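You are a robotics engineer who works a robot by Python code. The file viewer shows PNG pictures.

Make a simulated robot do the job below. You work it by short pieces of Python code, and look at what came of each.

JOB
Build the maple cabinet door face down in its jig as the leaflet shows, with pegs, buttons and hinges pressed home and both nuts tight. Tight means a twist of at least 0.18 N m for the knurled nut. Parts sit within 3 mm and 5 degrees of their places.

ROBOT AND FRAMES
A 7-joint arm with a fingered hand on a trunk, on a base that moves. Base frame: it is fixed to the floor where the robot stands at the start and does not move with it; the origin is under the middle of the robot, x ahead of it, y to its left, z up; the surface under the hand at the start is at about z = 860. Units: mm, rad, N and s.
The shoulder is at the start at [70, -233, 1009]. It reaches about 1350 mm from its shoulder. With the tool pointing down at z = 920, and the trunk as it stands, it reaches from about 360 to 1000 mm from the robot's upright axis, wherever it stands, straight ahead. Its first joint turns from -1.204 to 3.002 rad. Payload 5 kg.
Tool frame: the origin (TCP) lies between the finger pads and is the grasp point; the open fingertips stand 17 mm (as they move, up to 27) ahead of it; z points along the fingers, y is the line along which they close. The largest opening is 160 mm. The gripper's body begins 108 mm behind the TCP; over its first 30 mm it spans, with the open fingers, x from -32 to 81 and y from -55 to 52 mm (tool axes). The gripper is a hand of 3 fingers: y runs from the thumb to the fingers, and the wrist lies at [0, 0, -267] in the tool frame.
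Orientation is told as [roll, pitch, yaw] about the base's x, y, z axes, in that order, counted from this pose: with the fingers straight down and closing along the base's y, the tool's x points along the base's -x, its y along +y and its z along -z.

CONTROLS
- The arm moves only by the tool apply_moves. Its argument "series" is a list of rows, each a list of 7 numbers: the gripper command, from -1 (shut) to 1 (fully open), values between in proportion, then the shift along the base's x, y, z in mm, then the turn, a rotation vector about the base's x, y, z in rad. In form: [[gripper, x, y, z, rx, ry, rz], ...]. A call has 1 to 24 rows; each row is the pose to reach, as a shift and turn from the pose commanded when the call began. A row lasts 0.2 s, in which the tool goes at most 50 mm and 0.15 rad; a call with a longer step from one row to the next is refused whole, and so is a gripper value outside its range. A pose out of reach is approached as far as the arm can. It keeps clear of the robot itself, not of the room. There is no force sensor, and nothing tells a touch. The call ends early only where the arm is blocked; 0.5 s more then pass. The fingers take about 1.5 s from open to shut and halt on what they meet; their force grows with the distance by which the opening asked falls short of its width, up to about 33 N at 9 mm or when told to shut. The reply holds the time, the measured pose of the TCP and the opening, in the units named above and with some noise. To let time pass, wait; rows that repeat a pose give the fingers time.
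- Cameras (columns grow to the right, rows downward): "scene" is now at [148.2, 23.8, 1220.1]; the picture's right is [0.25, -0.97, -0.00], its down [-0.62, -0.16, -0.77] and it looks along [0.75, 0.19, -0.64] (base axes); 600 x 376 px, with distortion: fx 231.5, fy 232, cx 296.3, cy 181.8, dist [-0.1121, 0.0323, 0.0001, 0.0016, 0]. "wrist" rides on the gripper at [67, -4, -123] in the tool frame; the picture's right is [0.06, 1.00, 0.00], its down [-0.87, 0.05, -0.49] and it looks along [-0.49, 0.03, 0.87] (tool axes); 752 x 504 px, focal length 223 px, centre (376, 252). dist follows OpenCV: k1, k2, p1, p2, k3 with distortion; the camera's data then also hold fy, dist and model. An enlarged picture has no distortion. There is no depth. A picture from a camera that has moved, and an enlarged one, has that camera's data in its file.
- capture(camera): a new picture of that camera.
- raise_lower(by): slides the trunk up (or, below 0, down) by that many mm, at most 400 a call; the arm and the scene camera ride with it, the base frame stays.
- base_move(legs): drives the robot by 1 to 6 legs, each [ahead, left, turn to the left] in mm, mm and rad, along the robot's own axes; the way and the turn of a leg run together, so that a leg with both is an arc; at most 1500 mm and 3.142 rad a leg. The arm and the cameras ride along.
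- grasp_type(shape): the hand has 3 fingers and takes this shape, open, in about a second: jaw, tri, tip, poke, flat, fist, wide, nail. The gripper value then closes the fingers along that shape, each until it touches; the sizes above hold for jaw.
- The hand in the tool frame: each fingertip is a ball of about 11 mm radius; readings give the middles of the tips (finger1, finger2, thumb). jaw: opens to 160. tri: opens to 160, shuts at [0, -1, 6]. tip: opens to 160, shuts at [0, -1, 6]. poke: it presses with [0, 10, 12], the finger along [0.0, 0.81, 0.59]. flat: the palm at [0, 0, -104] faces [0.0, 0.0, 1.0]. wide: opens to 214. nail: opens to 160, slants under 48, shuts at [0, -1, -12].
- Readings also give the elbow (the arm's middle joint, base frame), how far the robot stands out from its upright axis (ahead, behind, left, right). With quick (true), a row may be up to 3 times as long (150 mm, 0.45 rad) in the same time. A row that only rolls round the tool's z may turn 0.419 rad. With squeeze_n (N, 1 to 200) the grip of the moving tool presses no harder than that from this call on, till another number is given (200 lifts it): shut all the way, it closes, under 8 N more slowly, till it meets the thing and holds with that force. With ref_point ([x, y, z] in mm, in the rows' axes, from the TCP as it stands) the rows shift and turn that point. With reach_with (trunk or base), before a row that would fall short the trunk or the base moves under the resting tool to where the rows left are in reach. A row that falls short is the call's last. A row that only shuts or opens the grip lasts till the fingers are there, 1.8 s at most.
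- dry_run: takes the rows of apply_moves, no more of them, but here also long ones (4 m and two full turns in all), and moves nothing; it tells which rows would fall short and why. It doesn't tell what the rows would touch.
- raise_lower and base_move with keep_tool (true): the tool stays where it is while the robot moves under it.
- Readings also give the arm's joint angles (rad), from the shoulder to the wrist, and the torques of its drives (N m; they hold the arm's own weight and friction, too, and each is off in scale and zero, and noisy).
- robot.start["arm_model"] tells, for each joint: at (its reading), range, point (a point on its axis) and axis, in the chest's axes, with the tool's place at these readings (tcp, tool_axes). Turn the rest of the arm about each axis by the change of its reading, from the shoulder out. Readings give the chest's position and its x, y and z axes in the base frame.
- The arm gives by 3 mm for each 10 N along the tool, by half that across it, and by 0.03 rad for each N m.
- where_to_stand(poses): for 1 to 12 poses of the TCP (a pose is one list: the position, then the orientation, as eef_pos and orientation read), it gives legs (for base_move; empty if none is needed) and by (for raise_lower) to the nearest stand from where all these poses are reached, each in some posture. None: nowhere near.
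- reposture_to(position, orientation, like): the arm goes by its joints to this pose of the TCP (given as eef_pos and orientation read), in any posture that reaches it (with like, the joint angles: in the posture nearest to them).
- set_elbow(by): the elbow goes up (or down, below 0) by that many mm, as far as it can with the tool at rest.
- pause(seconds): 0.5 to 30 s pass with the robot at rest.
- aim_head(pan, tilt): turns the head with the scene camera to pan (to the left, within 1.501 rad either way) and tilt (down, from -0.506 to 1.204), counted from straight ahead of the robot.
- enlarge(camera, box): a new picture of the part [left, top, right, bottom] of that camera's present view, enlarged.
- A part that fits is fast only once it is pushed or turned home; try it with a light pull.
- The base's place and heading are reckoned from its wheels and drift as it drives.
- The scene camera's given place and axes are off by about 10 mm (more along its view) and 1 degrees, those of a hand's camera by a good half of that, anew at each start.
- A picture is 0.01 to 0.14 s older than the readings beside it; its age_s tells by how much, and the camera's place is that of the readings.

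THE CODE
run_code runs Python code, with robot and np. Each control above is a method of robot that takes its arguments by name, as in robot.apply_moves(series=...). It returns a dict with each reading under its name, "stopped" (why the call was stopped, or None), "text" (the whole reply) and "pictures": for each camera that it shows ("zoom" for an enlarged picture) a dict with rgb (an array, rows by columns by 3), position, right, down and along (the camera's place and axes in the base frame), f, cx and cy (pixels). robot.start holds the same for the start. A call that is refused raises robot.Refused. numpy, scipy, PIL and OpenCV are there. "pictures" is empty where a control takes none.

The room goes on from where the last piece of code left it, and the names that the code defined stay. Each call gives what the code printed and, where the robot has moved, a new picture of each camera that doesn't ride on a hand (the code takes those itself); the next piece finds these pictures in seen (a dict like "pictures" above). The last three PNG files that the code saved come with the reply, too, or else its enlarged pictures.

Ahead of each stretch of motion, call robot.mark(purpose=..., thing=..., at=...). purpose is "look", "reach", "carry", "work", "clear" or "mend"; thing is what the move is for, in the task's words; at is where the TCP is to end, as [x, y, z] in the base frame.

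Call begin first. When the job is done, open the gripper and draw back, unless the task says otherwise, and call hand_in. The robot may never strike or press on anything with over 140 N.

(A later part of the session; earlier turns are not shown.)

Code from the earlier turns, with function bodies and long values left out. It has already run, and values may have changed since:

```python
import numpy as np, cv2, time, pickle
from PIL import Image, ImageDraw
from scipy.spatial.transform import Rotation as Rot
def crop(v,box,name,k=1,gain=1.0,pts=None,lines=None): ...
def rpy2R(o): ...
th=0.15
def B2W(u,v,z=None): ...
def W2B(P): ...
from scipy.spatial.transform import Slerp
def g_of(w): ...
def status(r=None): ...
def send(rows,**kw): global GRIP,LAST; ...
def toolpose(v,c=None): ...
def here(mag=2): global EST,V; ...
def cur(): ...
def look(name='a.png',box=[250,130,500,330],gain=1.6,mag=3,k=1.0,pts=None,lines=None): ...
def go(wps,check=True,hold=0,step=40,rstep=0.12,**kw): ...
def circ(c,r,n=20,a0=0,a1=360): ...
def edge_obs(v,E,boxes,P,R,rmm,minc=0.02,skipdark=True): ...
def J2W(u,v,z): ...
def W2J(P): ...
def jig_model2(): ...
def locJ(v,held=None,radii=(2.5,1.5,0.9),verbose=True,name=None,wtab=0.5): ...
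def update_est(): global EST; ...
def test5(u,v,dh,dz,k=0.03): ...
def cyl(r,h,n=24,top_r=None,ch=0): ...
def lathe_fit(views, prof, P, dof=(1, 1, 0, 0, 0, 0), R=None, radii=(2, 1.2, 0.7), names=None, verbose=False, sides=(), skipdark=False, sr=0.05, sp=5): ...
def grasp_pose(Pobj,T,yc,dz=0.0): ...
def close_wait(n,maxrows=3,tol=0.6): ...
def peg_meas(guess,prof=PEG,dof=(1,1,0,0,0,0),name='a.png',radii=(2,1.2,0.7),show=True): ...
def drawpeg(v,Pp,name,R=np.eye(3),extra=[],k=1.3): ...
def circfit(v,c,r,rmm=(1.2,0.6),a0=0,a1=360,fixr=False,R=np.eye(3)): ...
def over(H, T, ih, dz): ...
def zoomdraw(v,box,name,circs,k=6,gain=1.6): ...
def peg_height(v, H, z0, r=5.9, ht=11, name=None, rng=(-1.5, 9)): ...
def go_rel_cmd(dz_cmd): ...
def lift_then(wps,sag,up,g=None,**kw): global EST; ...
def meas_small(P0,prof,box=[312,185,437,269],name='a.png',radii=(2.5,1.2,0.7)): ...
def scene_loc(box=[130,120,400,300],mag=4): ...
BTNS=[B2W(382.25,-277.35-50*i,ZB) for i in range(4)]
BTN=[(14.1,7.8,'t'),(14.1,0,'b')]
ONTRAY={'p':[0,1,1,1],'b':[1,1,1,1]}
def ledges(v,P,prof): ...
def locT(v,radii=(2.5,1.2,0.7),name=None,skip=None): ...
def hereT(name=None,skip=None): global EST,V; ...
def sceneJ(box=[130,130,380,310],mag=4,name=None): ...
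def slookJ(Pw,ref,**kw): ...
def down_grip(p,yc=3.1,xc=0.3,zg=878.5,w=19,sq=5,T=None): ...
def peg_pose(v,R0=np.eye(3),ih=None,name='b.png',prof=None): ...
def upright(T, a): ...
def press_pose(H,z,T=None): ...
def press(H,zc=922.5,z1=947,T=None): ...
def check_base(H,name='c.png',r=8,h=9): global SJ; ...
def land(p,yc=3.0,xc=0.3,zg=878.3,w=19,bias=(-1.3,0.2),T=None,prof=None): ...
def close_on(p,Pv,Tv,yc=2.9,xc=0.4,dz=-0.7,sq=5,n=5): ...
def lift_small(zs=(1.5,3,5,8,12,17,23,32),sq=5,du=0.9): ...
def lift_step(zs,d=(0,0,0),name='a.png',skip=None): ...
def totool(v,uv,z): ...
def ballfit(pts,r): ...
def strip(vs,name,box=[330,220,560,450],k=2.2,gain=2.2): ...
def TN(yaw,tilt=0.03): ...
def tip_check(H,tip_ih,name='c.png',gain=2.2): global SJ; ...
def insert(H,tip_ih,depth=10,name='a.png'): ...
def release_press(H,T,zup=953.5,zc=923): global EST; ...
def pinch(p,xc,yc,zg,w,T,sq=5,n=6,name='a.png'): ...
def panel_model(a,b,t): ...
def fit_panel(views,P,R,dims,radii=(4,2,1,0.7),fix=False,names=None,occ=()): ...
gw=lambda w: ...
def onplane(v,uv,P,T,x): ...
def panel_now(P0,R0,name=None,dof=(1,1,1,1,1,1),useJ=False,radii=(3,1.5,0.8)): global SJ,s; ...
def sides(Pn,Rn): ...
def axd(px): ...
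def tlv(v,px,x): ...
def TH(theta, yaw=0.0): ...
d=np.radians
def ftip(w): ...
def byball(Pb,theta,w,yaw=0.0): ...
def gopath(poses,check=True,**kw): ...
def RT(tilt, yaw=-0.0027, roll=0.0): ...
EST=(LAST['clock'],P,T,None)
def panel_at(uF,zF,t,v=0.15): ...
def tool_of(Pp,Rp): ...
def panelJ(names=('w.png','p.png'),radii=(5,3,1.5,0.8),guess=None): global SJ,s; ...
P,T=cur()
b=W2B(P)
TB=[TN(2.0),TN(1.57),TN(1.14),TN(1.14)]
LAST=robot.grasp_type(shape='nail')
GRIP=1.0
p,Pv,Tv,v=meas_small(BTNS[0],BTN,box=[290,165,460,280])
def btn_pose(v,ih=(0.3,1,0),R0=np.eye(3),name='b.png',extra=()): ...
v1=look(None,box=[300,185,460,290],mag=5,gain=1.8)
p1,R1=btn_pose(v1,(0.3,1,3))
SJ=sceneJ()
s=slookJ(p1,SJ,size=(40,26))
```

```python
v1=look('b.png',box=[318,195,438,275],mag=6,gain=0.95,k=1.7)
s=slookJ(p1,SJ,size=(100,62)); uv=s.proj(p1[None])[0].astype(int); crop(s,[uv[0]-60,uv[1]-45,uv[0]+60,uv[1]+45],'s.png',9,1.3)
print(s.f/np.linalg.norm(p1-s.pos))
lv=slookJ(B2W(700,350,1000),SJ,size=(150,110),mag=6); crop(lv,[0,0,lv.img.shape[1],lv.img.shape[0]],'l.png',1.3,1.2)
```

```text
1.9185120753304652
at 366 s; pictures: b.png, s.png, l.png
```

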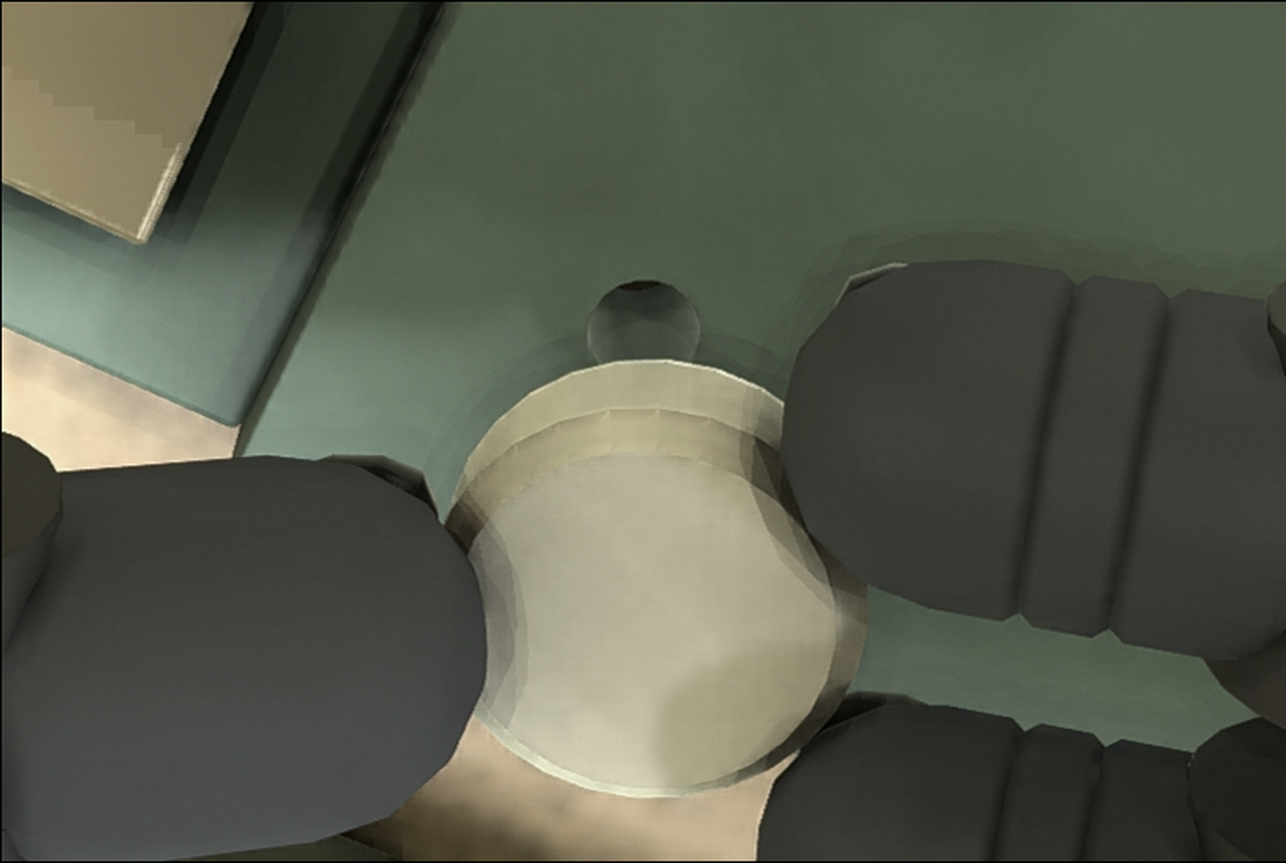

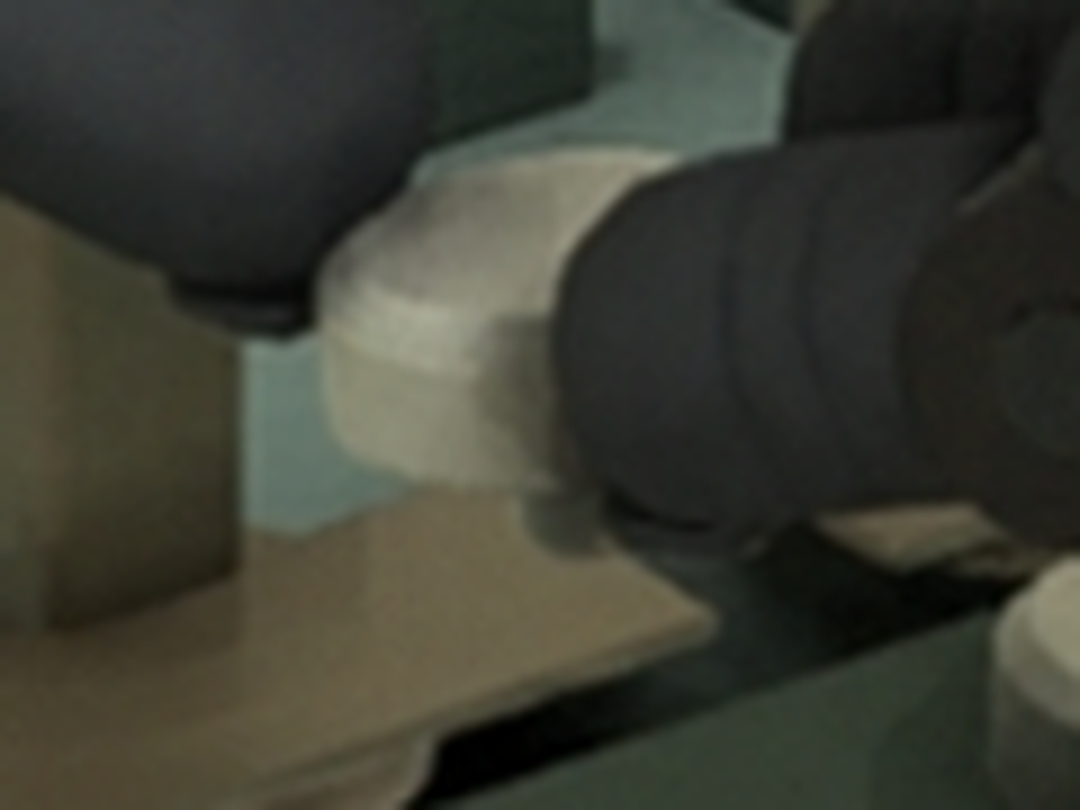

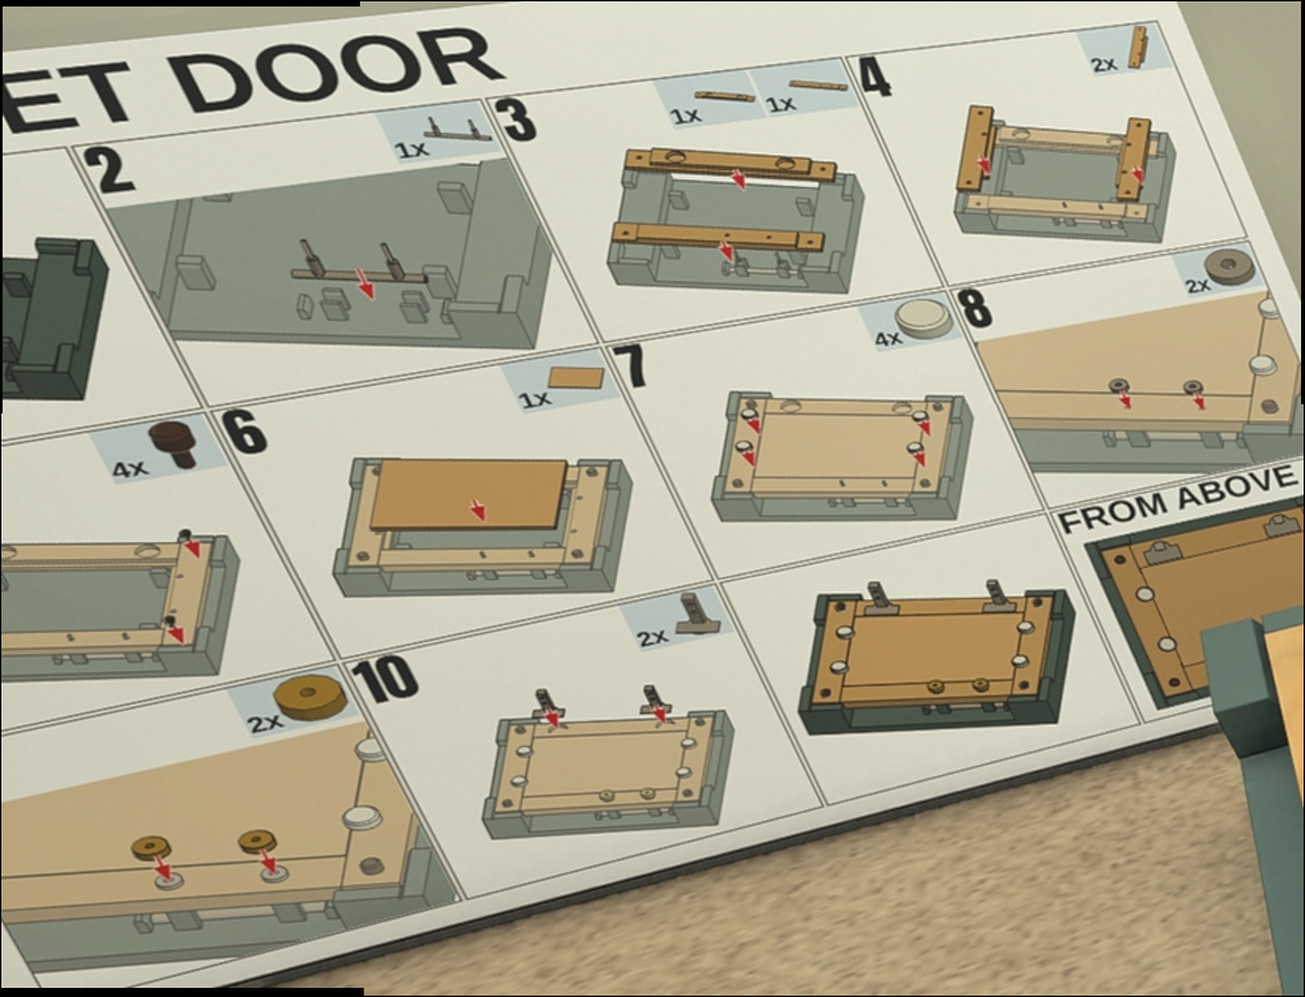

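```python
C=v.pos-p; a=np.degrees(np.arctan2(C[1],C[0])); print('cam',C)
cb,rb,n=circfit(v,p,14.1,rmm=(0.8,0.5),a0=a-80,a1=a+80); print('bottom',W2B(cb),rb,n)
for z in (7,8,9,10):
    c,r,n=circfit(v,p+[0,0,z]+C*[1,1,0]/C[2]*(z-8.5),12.0,rmm=(0.8,0.5,0.4)); print('top',z,W2B(c),round(r,2),n)
for z in (5,6,7):
    c,r,n=circfit(v,p+[0,0,z]+C*[1,1,0]/C[2]*(z-6),14.0,rmm=(0.6,0.4)); print('shoulder',z,W2B(c),round(r,2),n)
uv=v.proj(p[None]+[0,0,5])[0].astype(int)
zoomdraw(v,[uv[0]-140,uv[1]-140,uv[0]+140,uv[1]+140],'a.png',[(cb,rb,(255,0,0)),(cb+[0,0,6],rb,(0,0,255)),(cb+[0,0,8],12,(0,160,0))],k=3.3,gain=1.0)
```

```text
cam [ 45.52 -53.8  160.73]
bottom [ 381.91 -277.51  881.3 ] 13.828486558115996 47
top 7 [ 381.21 -276.3   888.3 ] 12.08 42
top 8 [ 381.45 -276.69  889.3 ] 12.0 44
top 9 [ 381.7  -277.09  890.3 ] 11.92 44
top 10 [ 381.94 -277.48  891.3 ] 11.84 44
shoulder 5 [ 381.19 -276.3   886.3 ] 14.14 46
shoulder 6 [ 381.43 -276.69  887.3 ] 14.05 45
shoulder 7 [ 381.67 -277.08  888.3 ] 13.96 45
at 366 s; pictures: a.png
```

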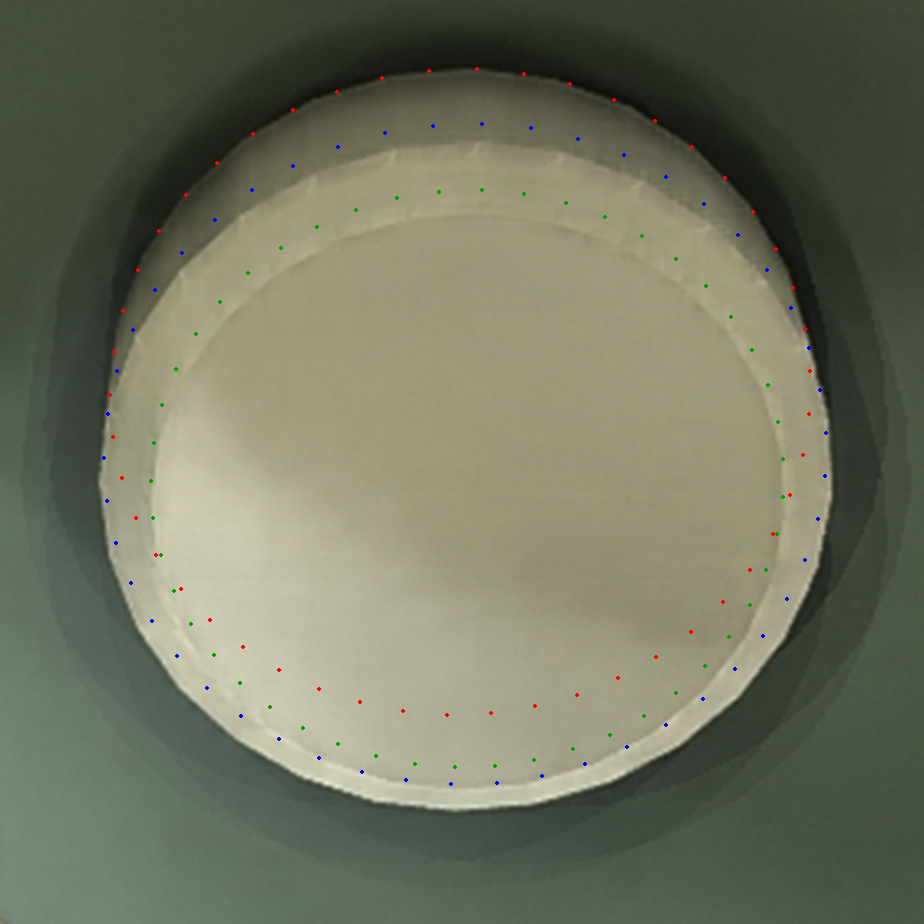

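```python
BTN=[(13.87,8,'t'),(11.85,10,'t'),(13.85,0,'b')]
def btn_pose(v,ih=(0.3,0,4),R0=np.eye(3),name='b.png',extra=(),radii=(1.2,0.8,0.5,0.4)):
    Pv,Tv=toolpose(v); best=None
    # coarse search over the place of the head, then the full fit
    for dx in (-3,-1.5,0,1.5,3):
        for dz in (-2,2):
            P0=Pv+Tv@(np.array(ih,float)+[dx,0,dz])
            p,R=lathe_fit([v],BTN,P0,dof=(1,1,1,1,1,0),R=R0,radii=radii,sr=0.2,sp=2.5,skipdark=True)
            C=R.T@(v.pos-p); a=np.degrees(np.arctan2(C[1],C[0]))
            E=np.vstack([circ((0,0,8),13.87,32),circ((0,0,10),11.85,32),circ((0,0,0),13.85,16,a-75,a+75)])
            o=edge_obs(v,E,[],p,R,0.3,minc=0.01); dd=((v.proj(p+o[:,:3]@R.T)-o[:,3:5])*o[:,5:7]).sum(1)/o[:,7]; sc=np.exp(-(dd/0.12)**2).sum()
            if best is None or sc>best[0]: best=(sc,p,R)
    p,R=lathe_fit([v,*extra],BTN,best[1],dof=(1,1,1,1,1,0),R=best[2],radii=(0.6,0.4),names=name,verbose=True,sr=0.2,sp=2.5,skipdark=True)
    print('   score %.0f base in tool'%best[0],Tv.T@(p-Pv),'axis in tool',(Tv.T@R[:,2]).round(3).tolist()); return p,R
p1,R1=btn_pose(v1)
def drawbtn(s,p,R,name,H=None,L=9,n=55,gain=1.6):
    uv=s.proj(p[None])[0].astype(int); box=[uv[0]-n,uv[1]-int(n*0.7),uv[0]+n,uv[1]+int(n*0.9)]; k=1000/(2*n)
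    im=crop(s,box,name,k,gain=gain); dr=ImageDraw.Draw(im)
    cs=[(p+circ((0,0,z),r,32)[:,:3]@R.T,col) for r,z,col in [(13.87,8,(255,0,255)),(13.85,0,(255,0,255)),(3.7,-L,(0,255,255))]]
    if H is not None: cs.append((circ(H,4.0,24)[:,:3],(255,0,0)))
    for X,col in cs:
        for a in (s.proj(X)-box[:2]+.5)*k: dr.ellipse([a[0]-1.6,a[1]-1.6,a[0]+1.6,a[1]+1.6],fill=col)
    im.save(name)
drawbtn(s,p1,R1,'s.png')
```

```text
lathe n [56] med [0.03] B [ 382.97 -276.85  922.32] axis(B) [101.  35. 994.]
   score 51 base in tool [-0.01  0.07  1.87] axis in tool [0.013, -0.077, -0.997]
at 366 s; pictures: b.png, s.png
```

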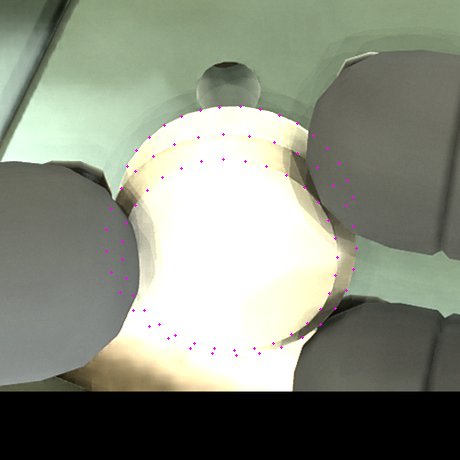

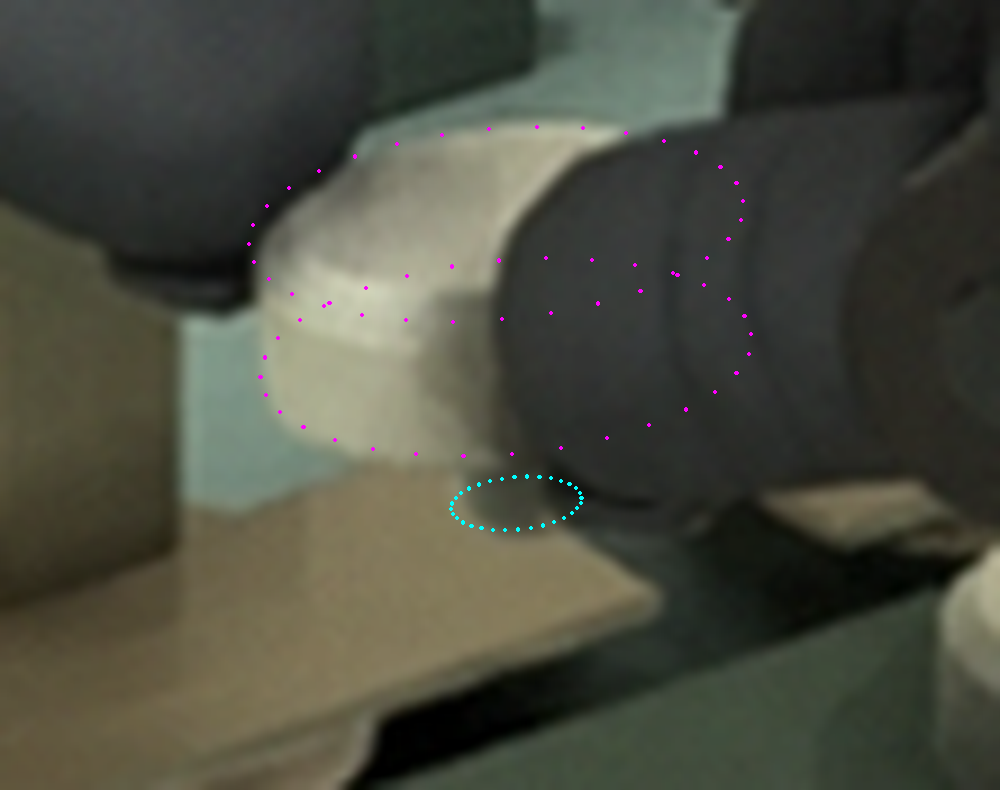

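```python
P,T=cur(); Pv,Tv=toolpose(v1); BIH=Tv.T@(p1-Pv); BAX=Tv.T@R1[:,2]
HB=[J2W(50,153.6,20),J2W(-50,153.6,20),J2W(50,-153.3,20),J2W(-50,-153.3,20)]
sj=slookJ(J2W(0,0,20),SJ,size=(170,90),mag=6)
for H in HB:
    c,r,n=circfit(sj,H,4.0); print(W2J(c).round(2),round(r,2),n)
Tb=upright(TB[1],BAX); H=HB[0]
robot.mark(purpose='carry',thing='button',at=list(map(float,over(H,Tb,BIH,0))))
go([(P+B2W(3,12,48),T,-1,25),(over(H,Tb,BIH,48)+B2W(-20,-60,0),Tb,-1),(over(H,Tb,BIH,42),Tb,-1,30)],step=44)
here(); locJ(V); update_est()
v1=look(None,box=[318,185,438,275],mag=6); p1,R1=btn_pose(v1,BIH,R0=np.eye(3))
c,r,n=circfit(v1,H,4.0); print('hole',W2J(c).round(2),r,n)
zoomdraw(v1,[150,50,600,500],'a.png',[(c,r,(255,0,0))],k=2,gain=1.0)
```

```text
[ 50.01 153.42  20.  ] 3.66 47
[-49.93 153.47  20.  ] 3.71 48
[  50.34 -152.89   20.  ] 3.53 46
[ -49.62 -153.14   20.  ] 3.57 47
t 370.0 B [519.69 155.59 977.8 ] rpy [-0.068, 0.013] yaw-th 1.571 w 15.6 q [ 2.28 -0.32 -1.78  1.24 -1.33  0.72 -0.65] elbowB [ 117.  -74. 1344.] stop None
   tips [[14.7, 17.0, -10.8], [-14.3, 17.7, -10.8], [1.2, -21.9, -14.2]] tq [52.24, 23.33, 17.76, -12.27, 0.32, -0.25, 0.0] chest z 1009.3
   loc n=402 med 0.14 adj [ 0.18 -0.07  1.49 -1.83  1.66 -0.92] sd [0.14 0.14 0.11 0.39 0.28 0.26]
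   HERE B [524.4  154.43 976.96] tilt [-65.8  12.6] yaw-th 1.5747
   locJ wrist n 270 med 0.15 table 402 0.20 adj [ 0.76  0.02  1.44 -1.91  2.23 -0.13] sd [0.09 0.06 0.05 0.24 0.29 0.23]
   HERE(J) [ 51.44 152.82  63.91] tilt [-65.3  12.6] yaw-J 1.5782
   lathe n [60] med [0.02] B [525.07 154.42 975.09] axis(B) [  13.   -5. 1000.]
   score 55 base in tool [-0.02 -0.1   1.83] axis in tool [0.018, -0.078, -0.997]
hole [ 49.9  153.68  20.  ] 4.007009002067569 38
at 370 s; pictures: scene, b.png, a.png
```

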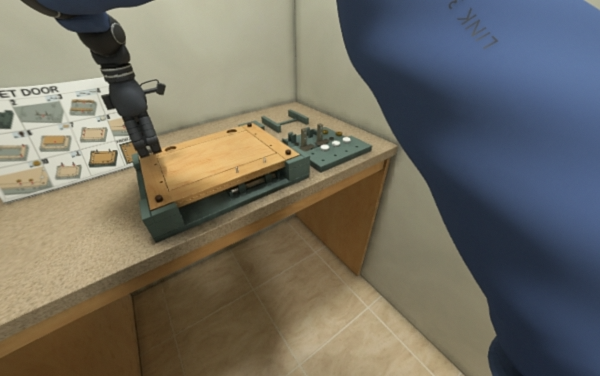

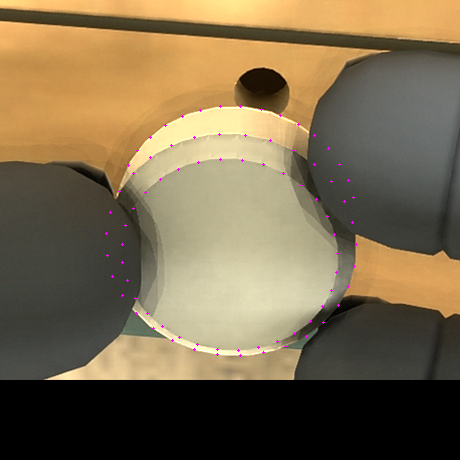

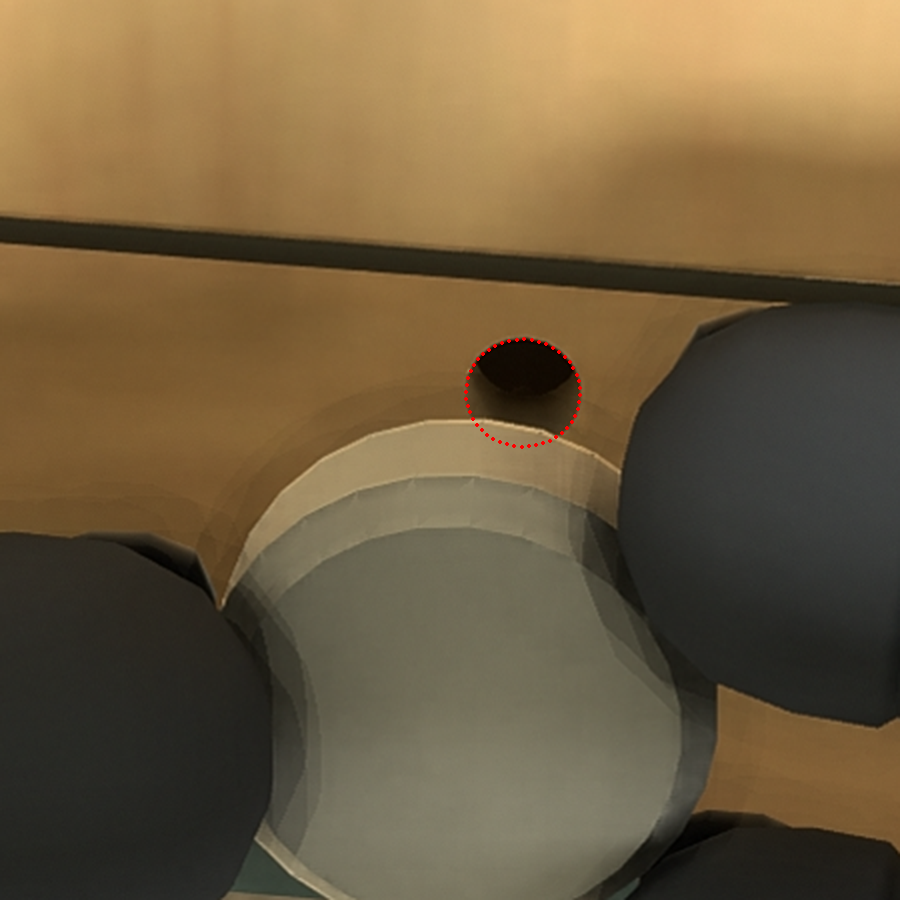

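```python
H=c.copy(); P,T=cur(); BIH=T.T@(p1-P); BAX=T.T@R1[:,2]; Tb=upright(T,BAX)
go([(over(H,Tb,BIH,26),Tb,-1,14),(over(H,Tb,BIH,12),Tb,-1,8)])
def btn_now(H,name='b.png',R0=np.eye(3)):
    here(); locJ(V); update_est()
    v1=look(None,box=[318,195,438,285],mag=6); p1,R1=btn_pose(v1,BIH,name=name,R0=R0)
    print('   base - hole (jig axes)',W2J(p1)-W2J(H),'tip',W2J(p1-9*R1[:,2])-W2J(H)); return p1,R1
p1,R1=btn_now(H)
```

```text
t 371.1 B [518.31 156.5  945.3 ] rpy [-0.088, 0.018] yaw-th 1.572 w 15.6 q [ 2.27 -0.3  -1.81  1.32 -1.24  0.68 -0.56] elbowB [ 118.  -82. 1342.] stop None
   tips [[14.7, 17.0, -10.8], [-14.3, 17.7, -10.8], [1.2, -21.9, -14.2]] tq [53.36, 22.66, 18.14, -12.54, 0.38, -0.37, 0.02] chest z 1009.3
   loc n=309 med 0.12 adj [-0.43 -0.89  0.26  0.02  1.74 -1.15] sd [0.15 0.13 0.1  0.36 0.32 0.29]
   HERE B [521.39 154.6  946.2 ] tilt [-85.5  17.8] yaw-th 1.5744
   locJ wrist n 242 med 0.12 table 309 0.21 adj [ 0.12 -0.83  0.26 -0.11  2.07 -0.46] sd [0.09 0.06 0.05 0.23 0.35 0.24]
   HERE(J) [ 48.44 152.95  33.19] tilt [-85.1  17.8] yaw-J 1.5778
   lathe n [60] med [0.02] B [522.1  154.49 944.5 ] axis(B) [  -6.    1. 1000.]
   score 54 base in tool [ 0.05 -0.1   1.7 ] axis in tool [0.017, -0.079, -0.997]
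   base - hole (jig axes) [-1.22 -0.81 11.5 ] tip [-1.16 -0.82  2.5 ]
at 371 s; pictures: scene, b.png
```

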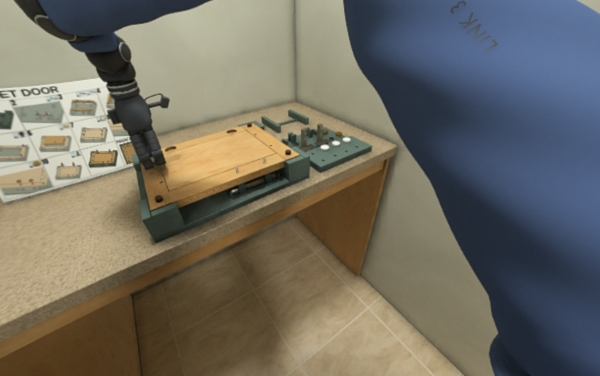

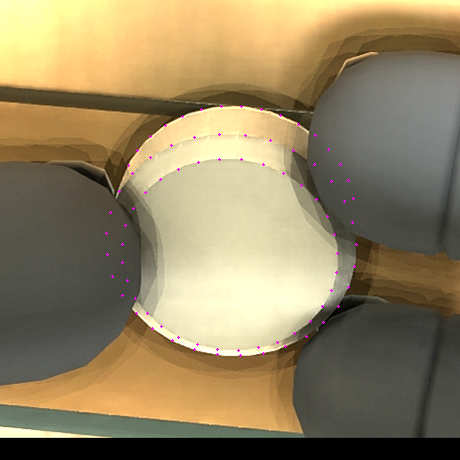

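```python
def btn_in(H,p1,zs=(10.8,9,6.5,4,2)):
    P,T=cur(); ih=T.T@(p1-P)
    gopath([(over(H,T,ih,z),T,-1) for z in zs],check=False)
    return btn_now(H)
p1,R1=btn_in(H,p1)
```

```text
rows 5 max step 2.5 rot 0.000
t 372.5 B [519.38 156.24 937.5 ] rpy [-0.088, 0.018] yaw-th 1.572 w 15.7 q [ 2.26 -0.3  -1.81  1.32 -1.24  0.66 -0.56] elbowB [ 122.  -83. 1338.] stop None
   tips [[14.7, 17.4, -12.1], [-14.4, 16.6, -11.7], [0.2, -22.6, -12.6]] tq [51.21, 19.73, 18.71, -12.1, 1.17, -0.38, -0.03] chest z 1009.4
   loc n=264 med 0.13 adj [-0.87 -0.59  0.18 -1.55  2.02 -0.35] sd [0.16 0.12 0.1  0.34 0.35 0.31]
   HERE B [522.81 155.41 936.63] tilt [-86.3  17.6] yaw-th 1.5737
   locJ wrist n 230 med 0.12 table 264 0.25 adj [-0.43 -0.52  0.23 -1.78  1.85  0.38] sd [0.11 0.06 0.06 0.24 0.43 0.26]
   HERE(J) [ 49.81 153.77  23.67] tilt [-86.4  17.9] yaw-J 1.5771
   lathe n [54] med [0.02] B [523.72 155.   935.13] axis(B) [ 49.  36. 998.]
   score 54 base in tool [ 0.36 -0.35  1.58] axis in tool [-0.018, -0.135, -0.991]
   base - hole (jig axes) [ 0.4  -0.29  2.13] tip [-0.04 -0.62 -6.86]
at 373 s; pictures: scene, b.png
```

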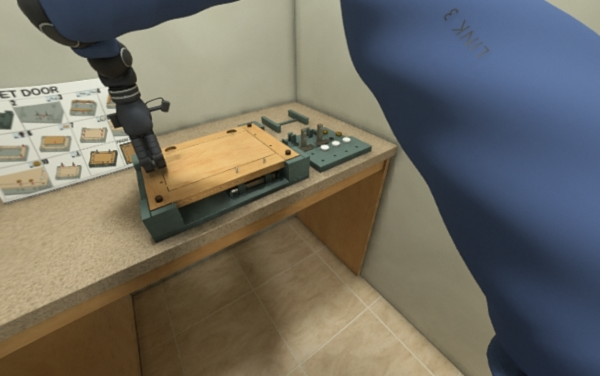

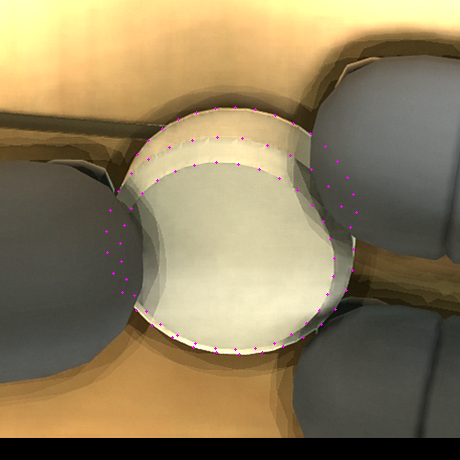

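```python
def btn_press(H,T,zc=922.5,name='c.png'):
    global EST,SJ
    robot.mark(purpose='work',thing='button',at=[float(x) for x in press_pose(H,935,T)])
    P,T0=cur(); Pp=press_pose(H,951,T)
    send([[g_of(31),0,0,0,0,0,0]],squeeze_n=200); EST=(LAST['clock'],P,T0,None)
    mid=Slerp([0,1],Rot.from_matrix([T0,T]))([0.5])[0].as_matrix()
    gopath([(P+[0,0,6],T0,g_of(31)),(Pp+[0,0,-1],mid,g_of(28)),(Pp,T,-1),(Pp+[0,0,-0.1],T,-1),(Pp+[0,0,-0.5],T,-1)]+[(press_pose(H,z,T),T,-1) for z in (947,942,937,932,927,zc,zc-0.1)],check=False)
    here(); locJ(V); update_est(); P1,_=cur()
    sag=press_pose(H,zc,T)-P1; print('sag',sag,'force ~',-sag[2]/0.3)
    v=look(None,box=[318,185,438,275],mag=6); p,R=lathe_fit([v],BTN,H,dof=(1,1,1,0,0,0),radii=(1.2,0.8,0.5),names='b.png',verbose=True,skipdark=True); print('   base - hole',W2J(p)-W2J(H))
    SJ=sceneJ(); s=slookJ(H,SJ); drawbtn(s,H,np.eye(3),name,L=0)
    return sag
sag=btn_press(H,TB[1])
```

```text
rows 12 max step 7.7 rot 0.059
!! clock: 375.4
eef_pos: [492.4, 232.1, 949.2]
orientation: [-0.021, 0.007, 1.717]
width: 18.7
shape: nail
fingertips: [[14.4, 19.3, -11.7], [-14.8, 18.4, -12.1], [-0.4, -20.7, -12.9]]
joint angles: [2.236, -0.344, -1.791, 1.201, -1.372, 0.719, -0.682]
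joint torques: [54.83, 21.03, 17.95, -11.75, 0.33, -0.28, 0.06]
elbow: [140.0, -44.3, 1323.2]
out of reach, approached as far as the arm can: row 3 (row 3: the arm would meet the robot's body; short by 1.0 mm and 0.052 rad)
joints allow a turn about the tool's z of: [3.665, 0.0]
trunk travel left (down, up): [-399.0, 541.0]
robot x, y, heading: [-271.2, 194.2, -0.516]
stands out: [724.0, 280.0, 471.0, 321.0]
chest position: [-267.1, 197.9, 1007.4]
chest axes: [[0.8695, -0.4938, -0.0043], [0.4938, 0.8696, -0.0004], [0.0039, -0.0018, 1.0]]
head pan, tilt: [0.052, 0.621]
t 375.4 B [521.56 155.91 949.2 ] rpy [-0.021, 0.007] yaw-th 1.567 w 18.7 q [ 2.24 -0.34 -1.79  1.2  -1.37  0.72 -0.68] elbowB [ 132.  -65. 1323.] stop None
   tips [[14.4, 19.3, -11.7], [-14.8, 18.4, -12.1], [-0.4, -20.7, -12.9]] tq [54.83, 21.03, 17.95, -11.75, 0.33, -0.28, 0.06] chest z 1007.4
   loc n=286 med 0.15 adj [-0.31  0.32  0.13 -0.24 -0.46 -1.27] sd [0.16 0.12 0.11 0.37 0.34 0.29]
   HERE B [525.55 155.89 949.03] tilt [-19.    8.2] yaw-th 1.5690
   locJ wrist n 250 med 0.14 table 286 0.24 adj [ 0.49  0.51 -0.05 -0.08  0.05  0.28] sd [0.1  0.05 0.06 0.2  0.39 0.25]
   HERE(J) [ 52.78 154.39  35.87] tilt [-18.5   8. ] yaw-J 1.5732
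sag [ -0.73  -0.51 -26.37] force ~ 87.89648504579154
   lathe n [39] med [0.03] B [523.79 155.07 934.26] axis(B) [   0.    0. 1000.]
   base - hole [ 0.47 -0.23  1.26]
   locJ scene n 829 med 0.17 table 229 0.07 adj [ 0.95 -0.93  0.43  0.4   0.65  0.02] sd [0.12 0.16 0.12 0.12 0.11 0.19]
at 376 s; pictures: scene, b.png, c.png
```

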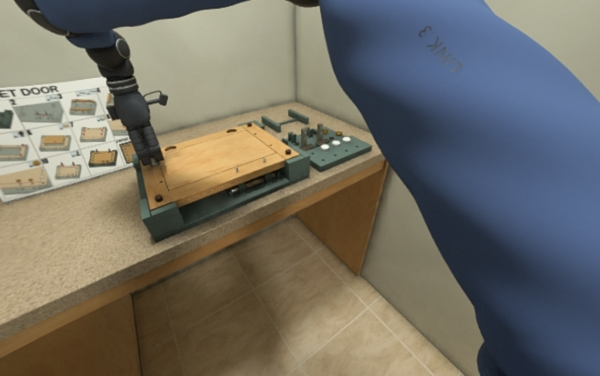

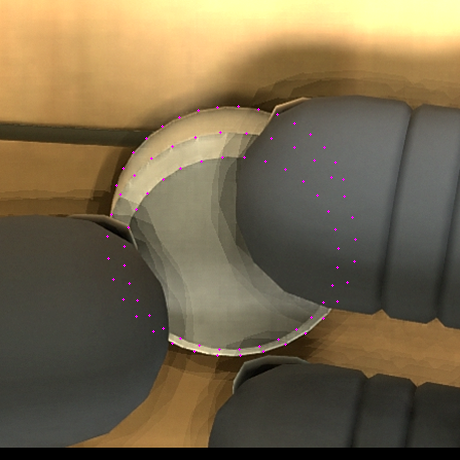

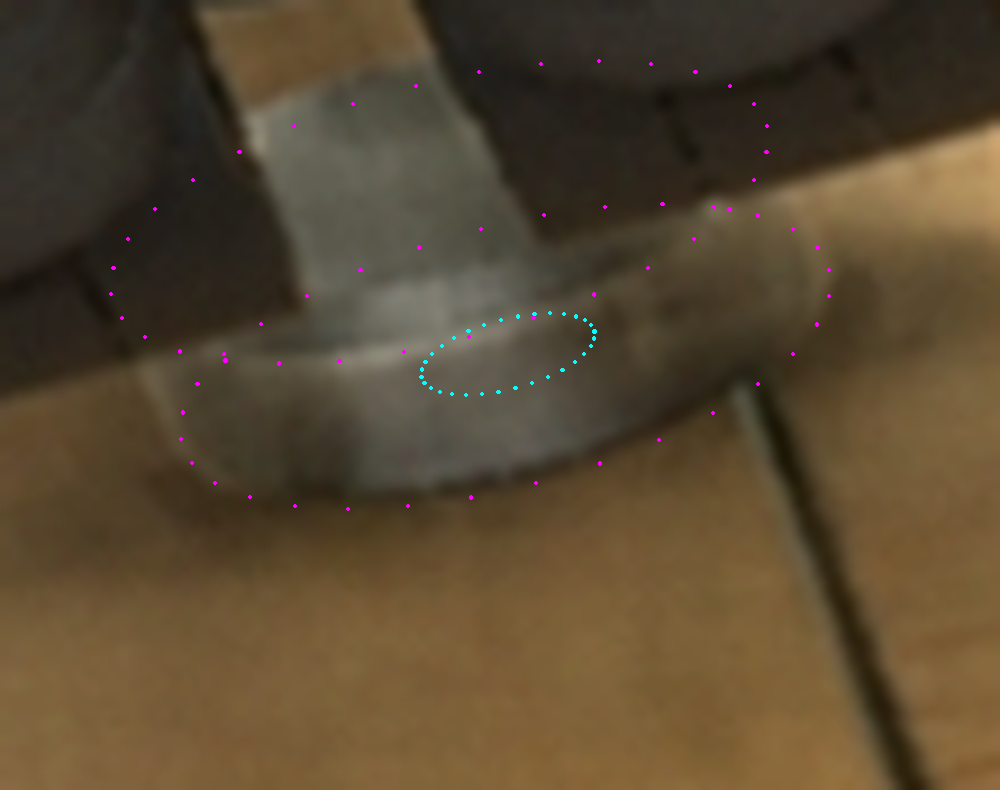

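```python
GRIP=-1
P,T=cur()
for tl in (0.0,-0.02,-0.04,-0.07):
    Tt=TN(1.57,0.03); Tt=Rot.from_rotvec(Tt[:,0]*0).as_matrix()@Tt
    Tt=rpy2R([tl,0,th+1.57])
    print(tl,end=' '); P0,R0=cur()
    rows=[[-1,*map(float,press_pose(H,z,Tt)-P0),*map(float,Rot.from_matrix(Tt@R0.T).as_rotvec())] for z in (945,935,922)]
    print(robot.dry_run(series=rows)['text'][:200])
for Hh in HB[1:]:
    Tt=rpy2R([-0.05,0,th+1.3]); Tu=rpy2R([0.03,0,th+1.3])
    rows=[[-1,*map(float,p_-P0),*map(float,Rot.from_matrix(t_@R0.T).as_rotvec())] for p_,t_ in [(H+[0,0,60],T),(BTNS[1]+[0,0,70],TB[1]),(BTNS[1],TB[1]),(BTNS[1]+[0,0,90],TB[1]),(Hh+[0,0,45],Tt),(Hh,Tt),(Hh+[0,0,18],Tu),(Hh+[0,0,-11],Tu)]]
    print(robot.dry_run(series=rows)['text'][:250])
```

```text
0.0 every row is in reach
fingertips at the last pose, as now bent (base frame): [[482.0, 216.0, 935.0], [479.0, 246.0, 934.0], [508.0, 235.0, 936.0]]
-0.02 every row is in reach
fingertips at the last pose, as now bent (base frame): [[482.0, 216.0, 934.0], [479.0, 246.0, 934.0], [507.0, 235.0, 936.0]]
-0.04 every row is in reach
fingertips at the last pose, as now bent (base frame): [[482.0, 216.0, 934.0], [478.0, 245.0, 934.0], [507.0, 235.0, 936.0]]
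-0.07 every row is in reach
fingertips at the last pose, as now bent (base frame): [[482.0, 216.0, 934.0], [478.0, 245.0, 934.0], [507.0, 234.0, 937.0]]
would fall short: row 1 (row 1: the arm would meet the robot's body; short by 21.0 mm and 0.0 rad; another posture of the arm reaches the last pose; with reach_with the robot looks for a place from which the rows are in reach)
fingertips at the last 
would fall short: row 1 (row 1: the arm would meet the robot's body; short by 21.0 mm and 0.0 rad; another posture of the arm reaches the last pose; with reach_with the robot looks for a place from which the rows are in reach)
fingertips at the last 
would fall short: row 1 (row 1: the arm would meet the robot's body; short by 21.0 mm and 0.0 rad; another posture of the arm reaches the last pose; with reach_with the robot looks for a place from which the rows are in reach)
fingertips at the last
at 376 s; pictures: scene
```

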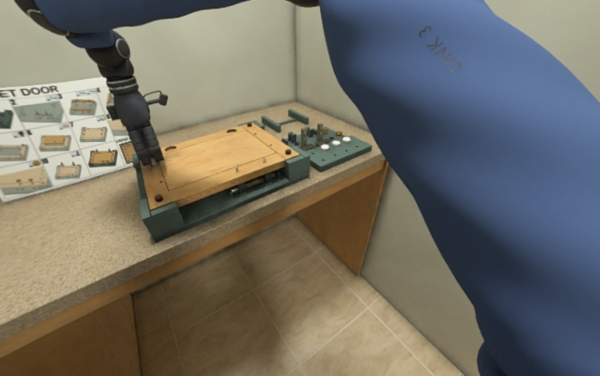

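```python
Tp=rpy2R([-0.025,0,th+1.57]); zc=922.5
def press_meas(H,Tp,zc,name='c.png'):
    global SJ
    here(); locJ(V); update_est(); P1,_=cur()
    sag=press_pose(H,zc,Tp)-P1; print('sag',sag,'force ~',-sag[2]/0.3)
    v=look(None,box=[318,185,438,275],mag=6); p,R=lathe_fit([v],BTN,H,dof=(1,1,1,0,0,0),radii=(1.2,0.8,0.5),names='b.png',verbose=True,skipdark=True); print('   base - hole',W2J(p)-W2J(H))
    SJ=sceneJ(); s=slookJ(H,SJ); drawbtn(s,H,np.eye(3),name,L=0)
    return sag
gopath([(press_pose(H,z,Tp),Tp,-1) for z in (946,941.5,937,932,927,zc,zc-0.1)])
sag=press_meas(H,Tp,zc)
```

```text
rows 7 max step 5.0 rot 0.010
t 377.5 B [519.73 157.2  937.4 ] rpy [-0.03, -0.003] yaw-th 1.567 w 0.0 q [ 2.26 -0.34 -1.85  1.25 -1.26  0.75 -0.61] elbowB [ 129.  -70. 1331.] stop None
   tips [[15.2, 1.9, -17.1], [-14.5, 2.0, -16.8], [0.2, -5.2, -18.0]] tq [29.05, 10.69, -0.16, -2.81, -0.03, -1.09, -0.06] chest z 1008.7
   loc n=235 med 0.12 adj [-0.5  -1.15  1.03 -1.05  1.5  -0.03] sd [0.17 0.12 0.11 0.37 0.37 0.32]
   HERE B [523.42 155.72 937.39] tilt [-28.2  -1.8] yaw-th 1.5691
   locJ wrist n 232 med 0.13 table 235 0.28 adj [-0.15 -1.05  1.1  -1.27  1.16  0.34] sd [0.11 0.05 0.06 0.2  0.46 0.27]
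   HERE(J) [ 50.39 154.11  24.44] tilt [-28.5  -1.5] yaw-J 1.5722
sag [  1.81   0.14 -14.94] force ~ 49.79410022908004
   lathe n [20] med [0.05] B [523.3  154.42 934.39] axis(B) [   0.    0. 1000.]
   base - hole [-0.01 -0.88  1.39]
   locJ scene n 823 med 0.18 table 242 0.07 adj [ 0.93 -0.9   0.44  0.37  0.64  0.03] sd [0.12 0.16 0.12 0.12 0.11 0.19]
at 378 s; pictures: scene, b.png, c.png
```

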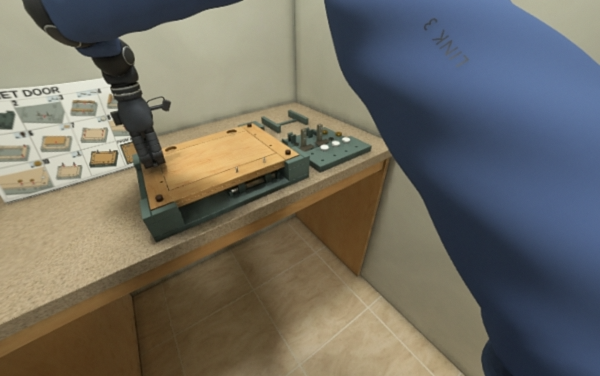

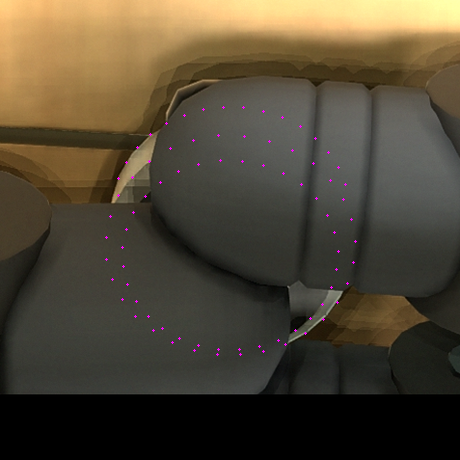

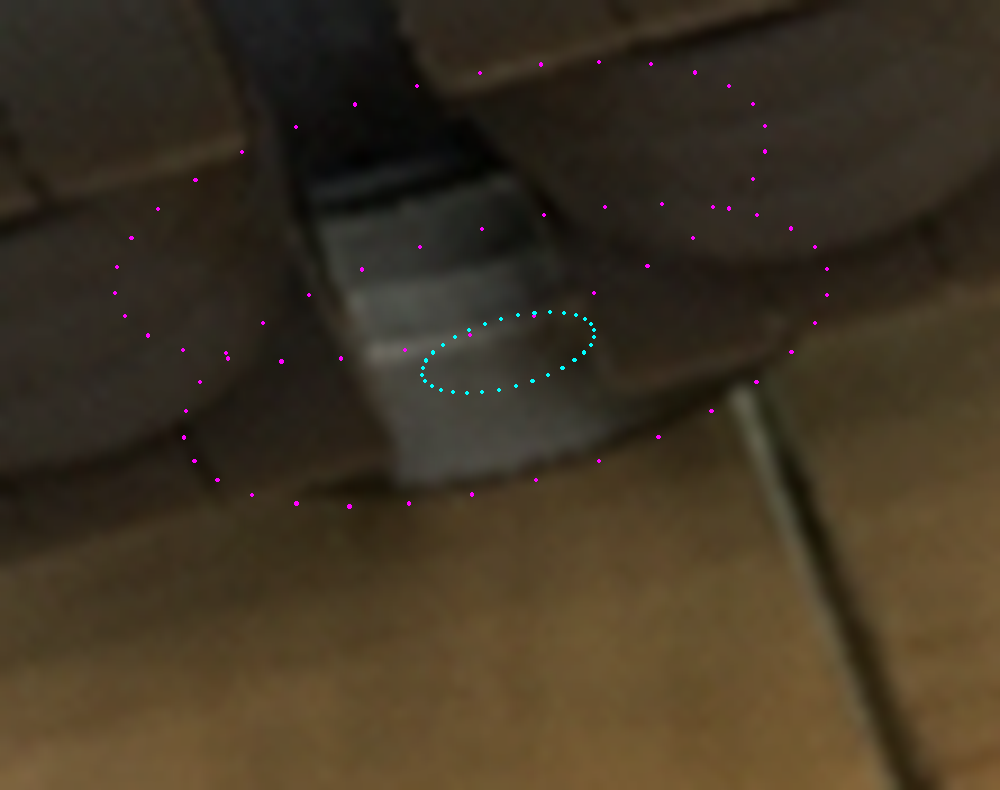

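```python
P,T=cur(); Pc=P+sag; EST=(LAST['clock'],Pc,Tp,None)
robot.mark(purpose='clear',thing='button',at=list(map(float,H+B2W(-10,-25,32))))
Tq=rpy2R([-0.04,0,th+1.57])
gopath([(Pc+[0,0,10],Tp,-1),(Pc+[0,0,22],Tp,-1),(Pc+B2W(-2,-4,32),Tq,g_of(12)),(Pc+B2W(-6,-14,39),Tq,g_of(30)),(Pc+B2W(-10,-25,43),Tq,g_of(38))])
def btn_check(H,name='c.png',prof=None):
    global SJ
    here(); locJ(V); update_est()
    uv=V.proj(H[None])[0]/2; v=look(None,box=[uv[0]-60,uv[1]-42,uv[0]+60,uv[1]+42],mag=6)
    p,R=lathe_fit([v],BTN,H+[0,0,0.5],dof=(1,1,1,1,1,0),radii=(1.2,0.8,0.5),names='b.png',verbose=True,skipdark=True); print('   wrist: base - hole',W2J(p)-W2J(H))
    SJ=sceneJ(); s=slookJ(H,SJ); drawbtn(s,H,np.eye(3),name,L=0)
    p,R=lathe_fit([v,s],BTN,p,dof=(1,1,1,0,0,0),radii=(1.2,0.8,0.5),verbose=True,skipdark=True); print('   both: base - hole',W2J(p)-W2J(H))
    return v,s
vv,ss=btn_check(H)
s2=slookJ(BTNS[2],SJ); drawbtn(s2,BTNS[2],np.eye(3),'d.png',L=0)
```

```text
rows 5 max step 12.8 rot 0.015
t 379.1 B [509.47 130.83 967.1 ] rpy [-0.042, 0.002] yaw-th 1.567 w 44.0 q [ 2.33 -0.28 -1.88  1.31 -1.21  0.8  -0.59] elbowB [ 100.  -80. 1363.] stop None
   tips [[15.4, 28.0, -12.3], [-14.1, 28.5, -12.2], [0.3, -30.1, -11.9]] tq [53.46, 22.03, 16.53, -13.55, 0.22, -0.28, 0.03] chest z 1007.1
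   loc n=415 med 0.12 adj [-1.42 -0.81 -0.89 -1.66  1.97 -0.68] sd [0.15 0.12 0.1  0.34 0.27 0.26]
   HERE B [513.79 130.76 966.57] tilt [-40.7   2.8] yaw-th 1.5693
   locJ wrist n 227 med 0.14 table 415 0.15 adj [-0.75 -0.9  -0.94 -1.48  2.7   0.18] sd [0.09 0.07 0.04 0.2  0.31 0.25]
   HERE(J) [ 40.95 128.98  53.54] tilt [-40.    2.5] yaw-J 1.5729
   lathe n [68] med [0.02] B [523.38 154.52 934.45] axis(B) [   1.    1. 1000.]
   wrist: base - hole [ 0.07 -0.78  1.45]
   locJ scene n 811 med 0.16 table 204 0.08 adj [ 0.97 -0.84  0.47  0.39  0.64  0.06] sd [0.12 0.16 0.11 0.12 0.11 0.2 ]
   lathe n [70, 32] med [0.02, 0.25] B [523.4  154.7  934.14] axis(B) [   0.    0. 1000.]
   both: base - hole [ 0.09 -0.6   1.14]
at 379 s; pictures: scene, b.png, c.png, d.png
```

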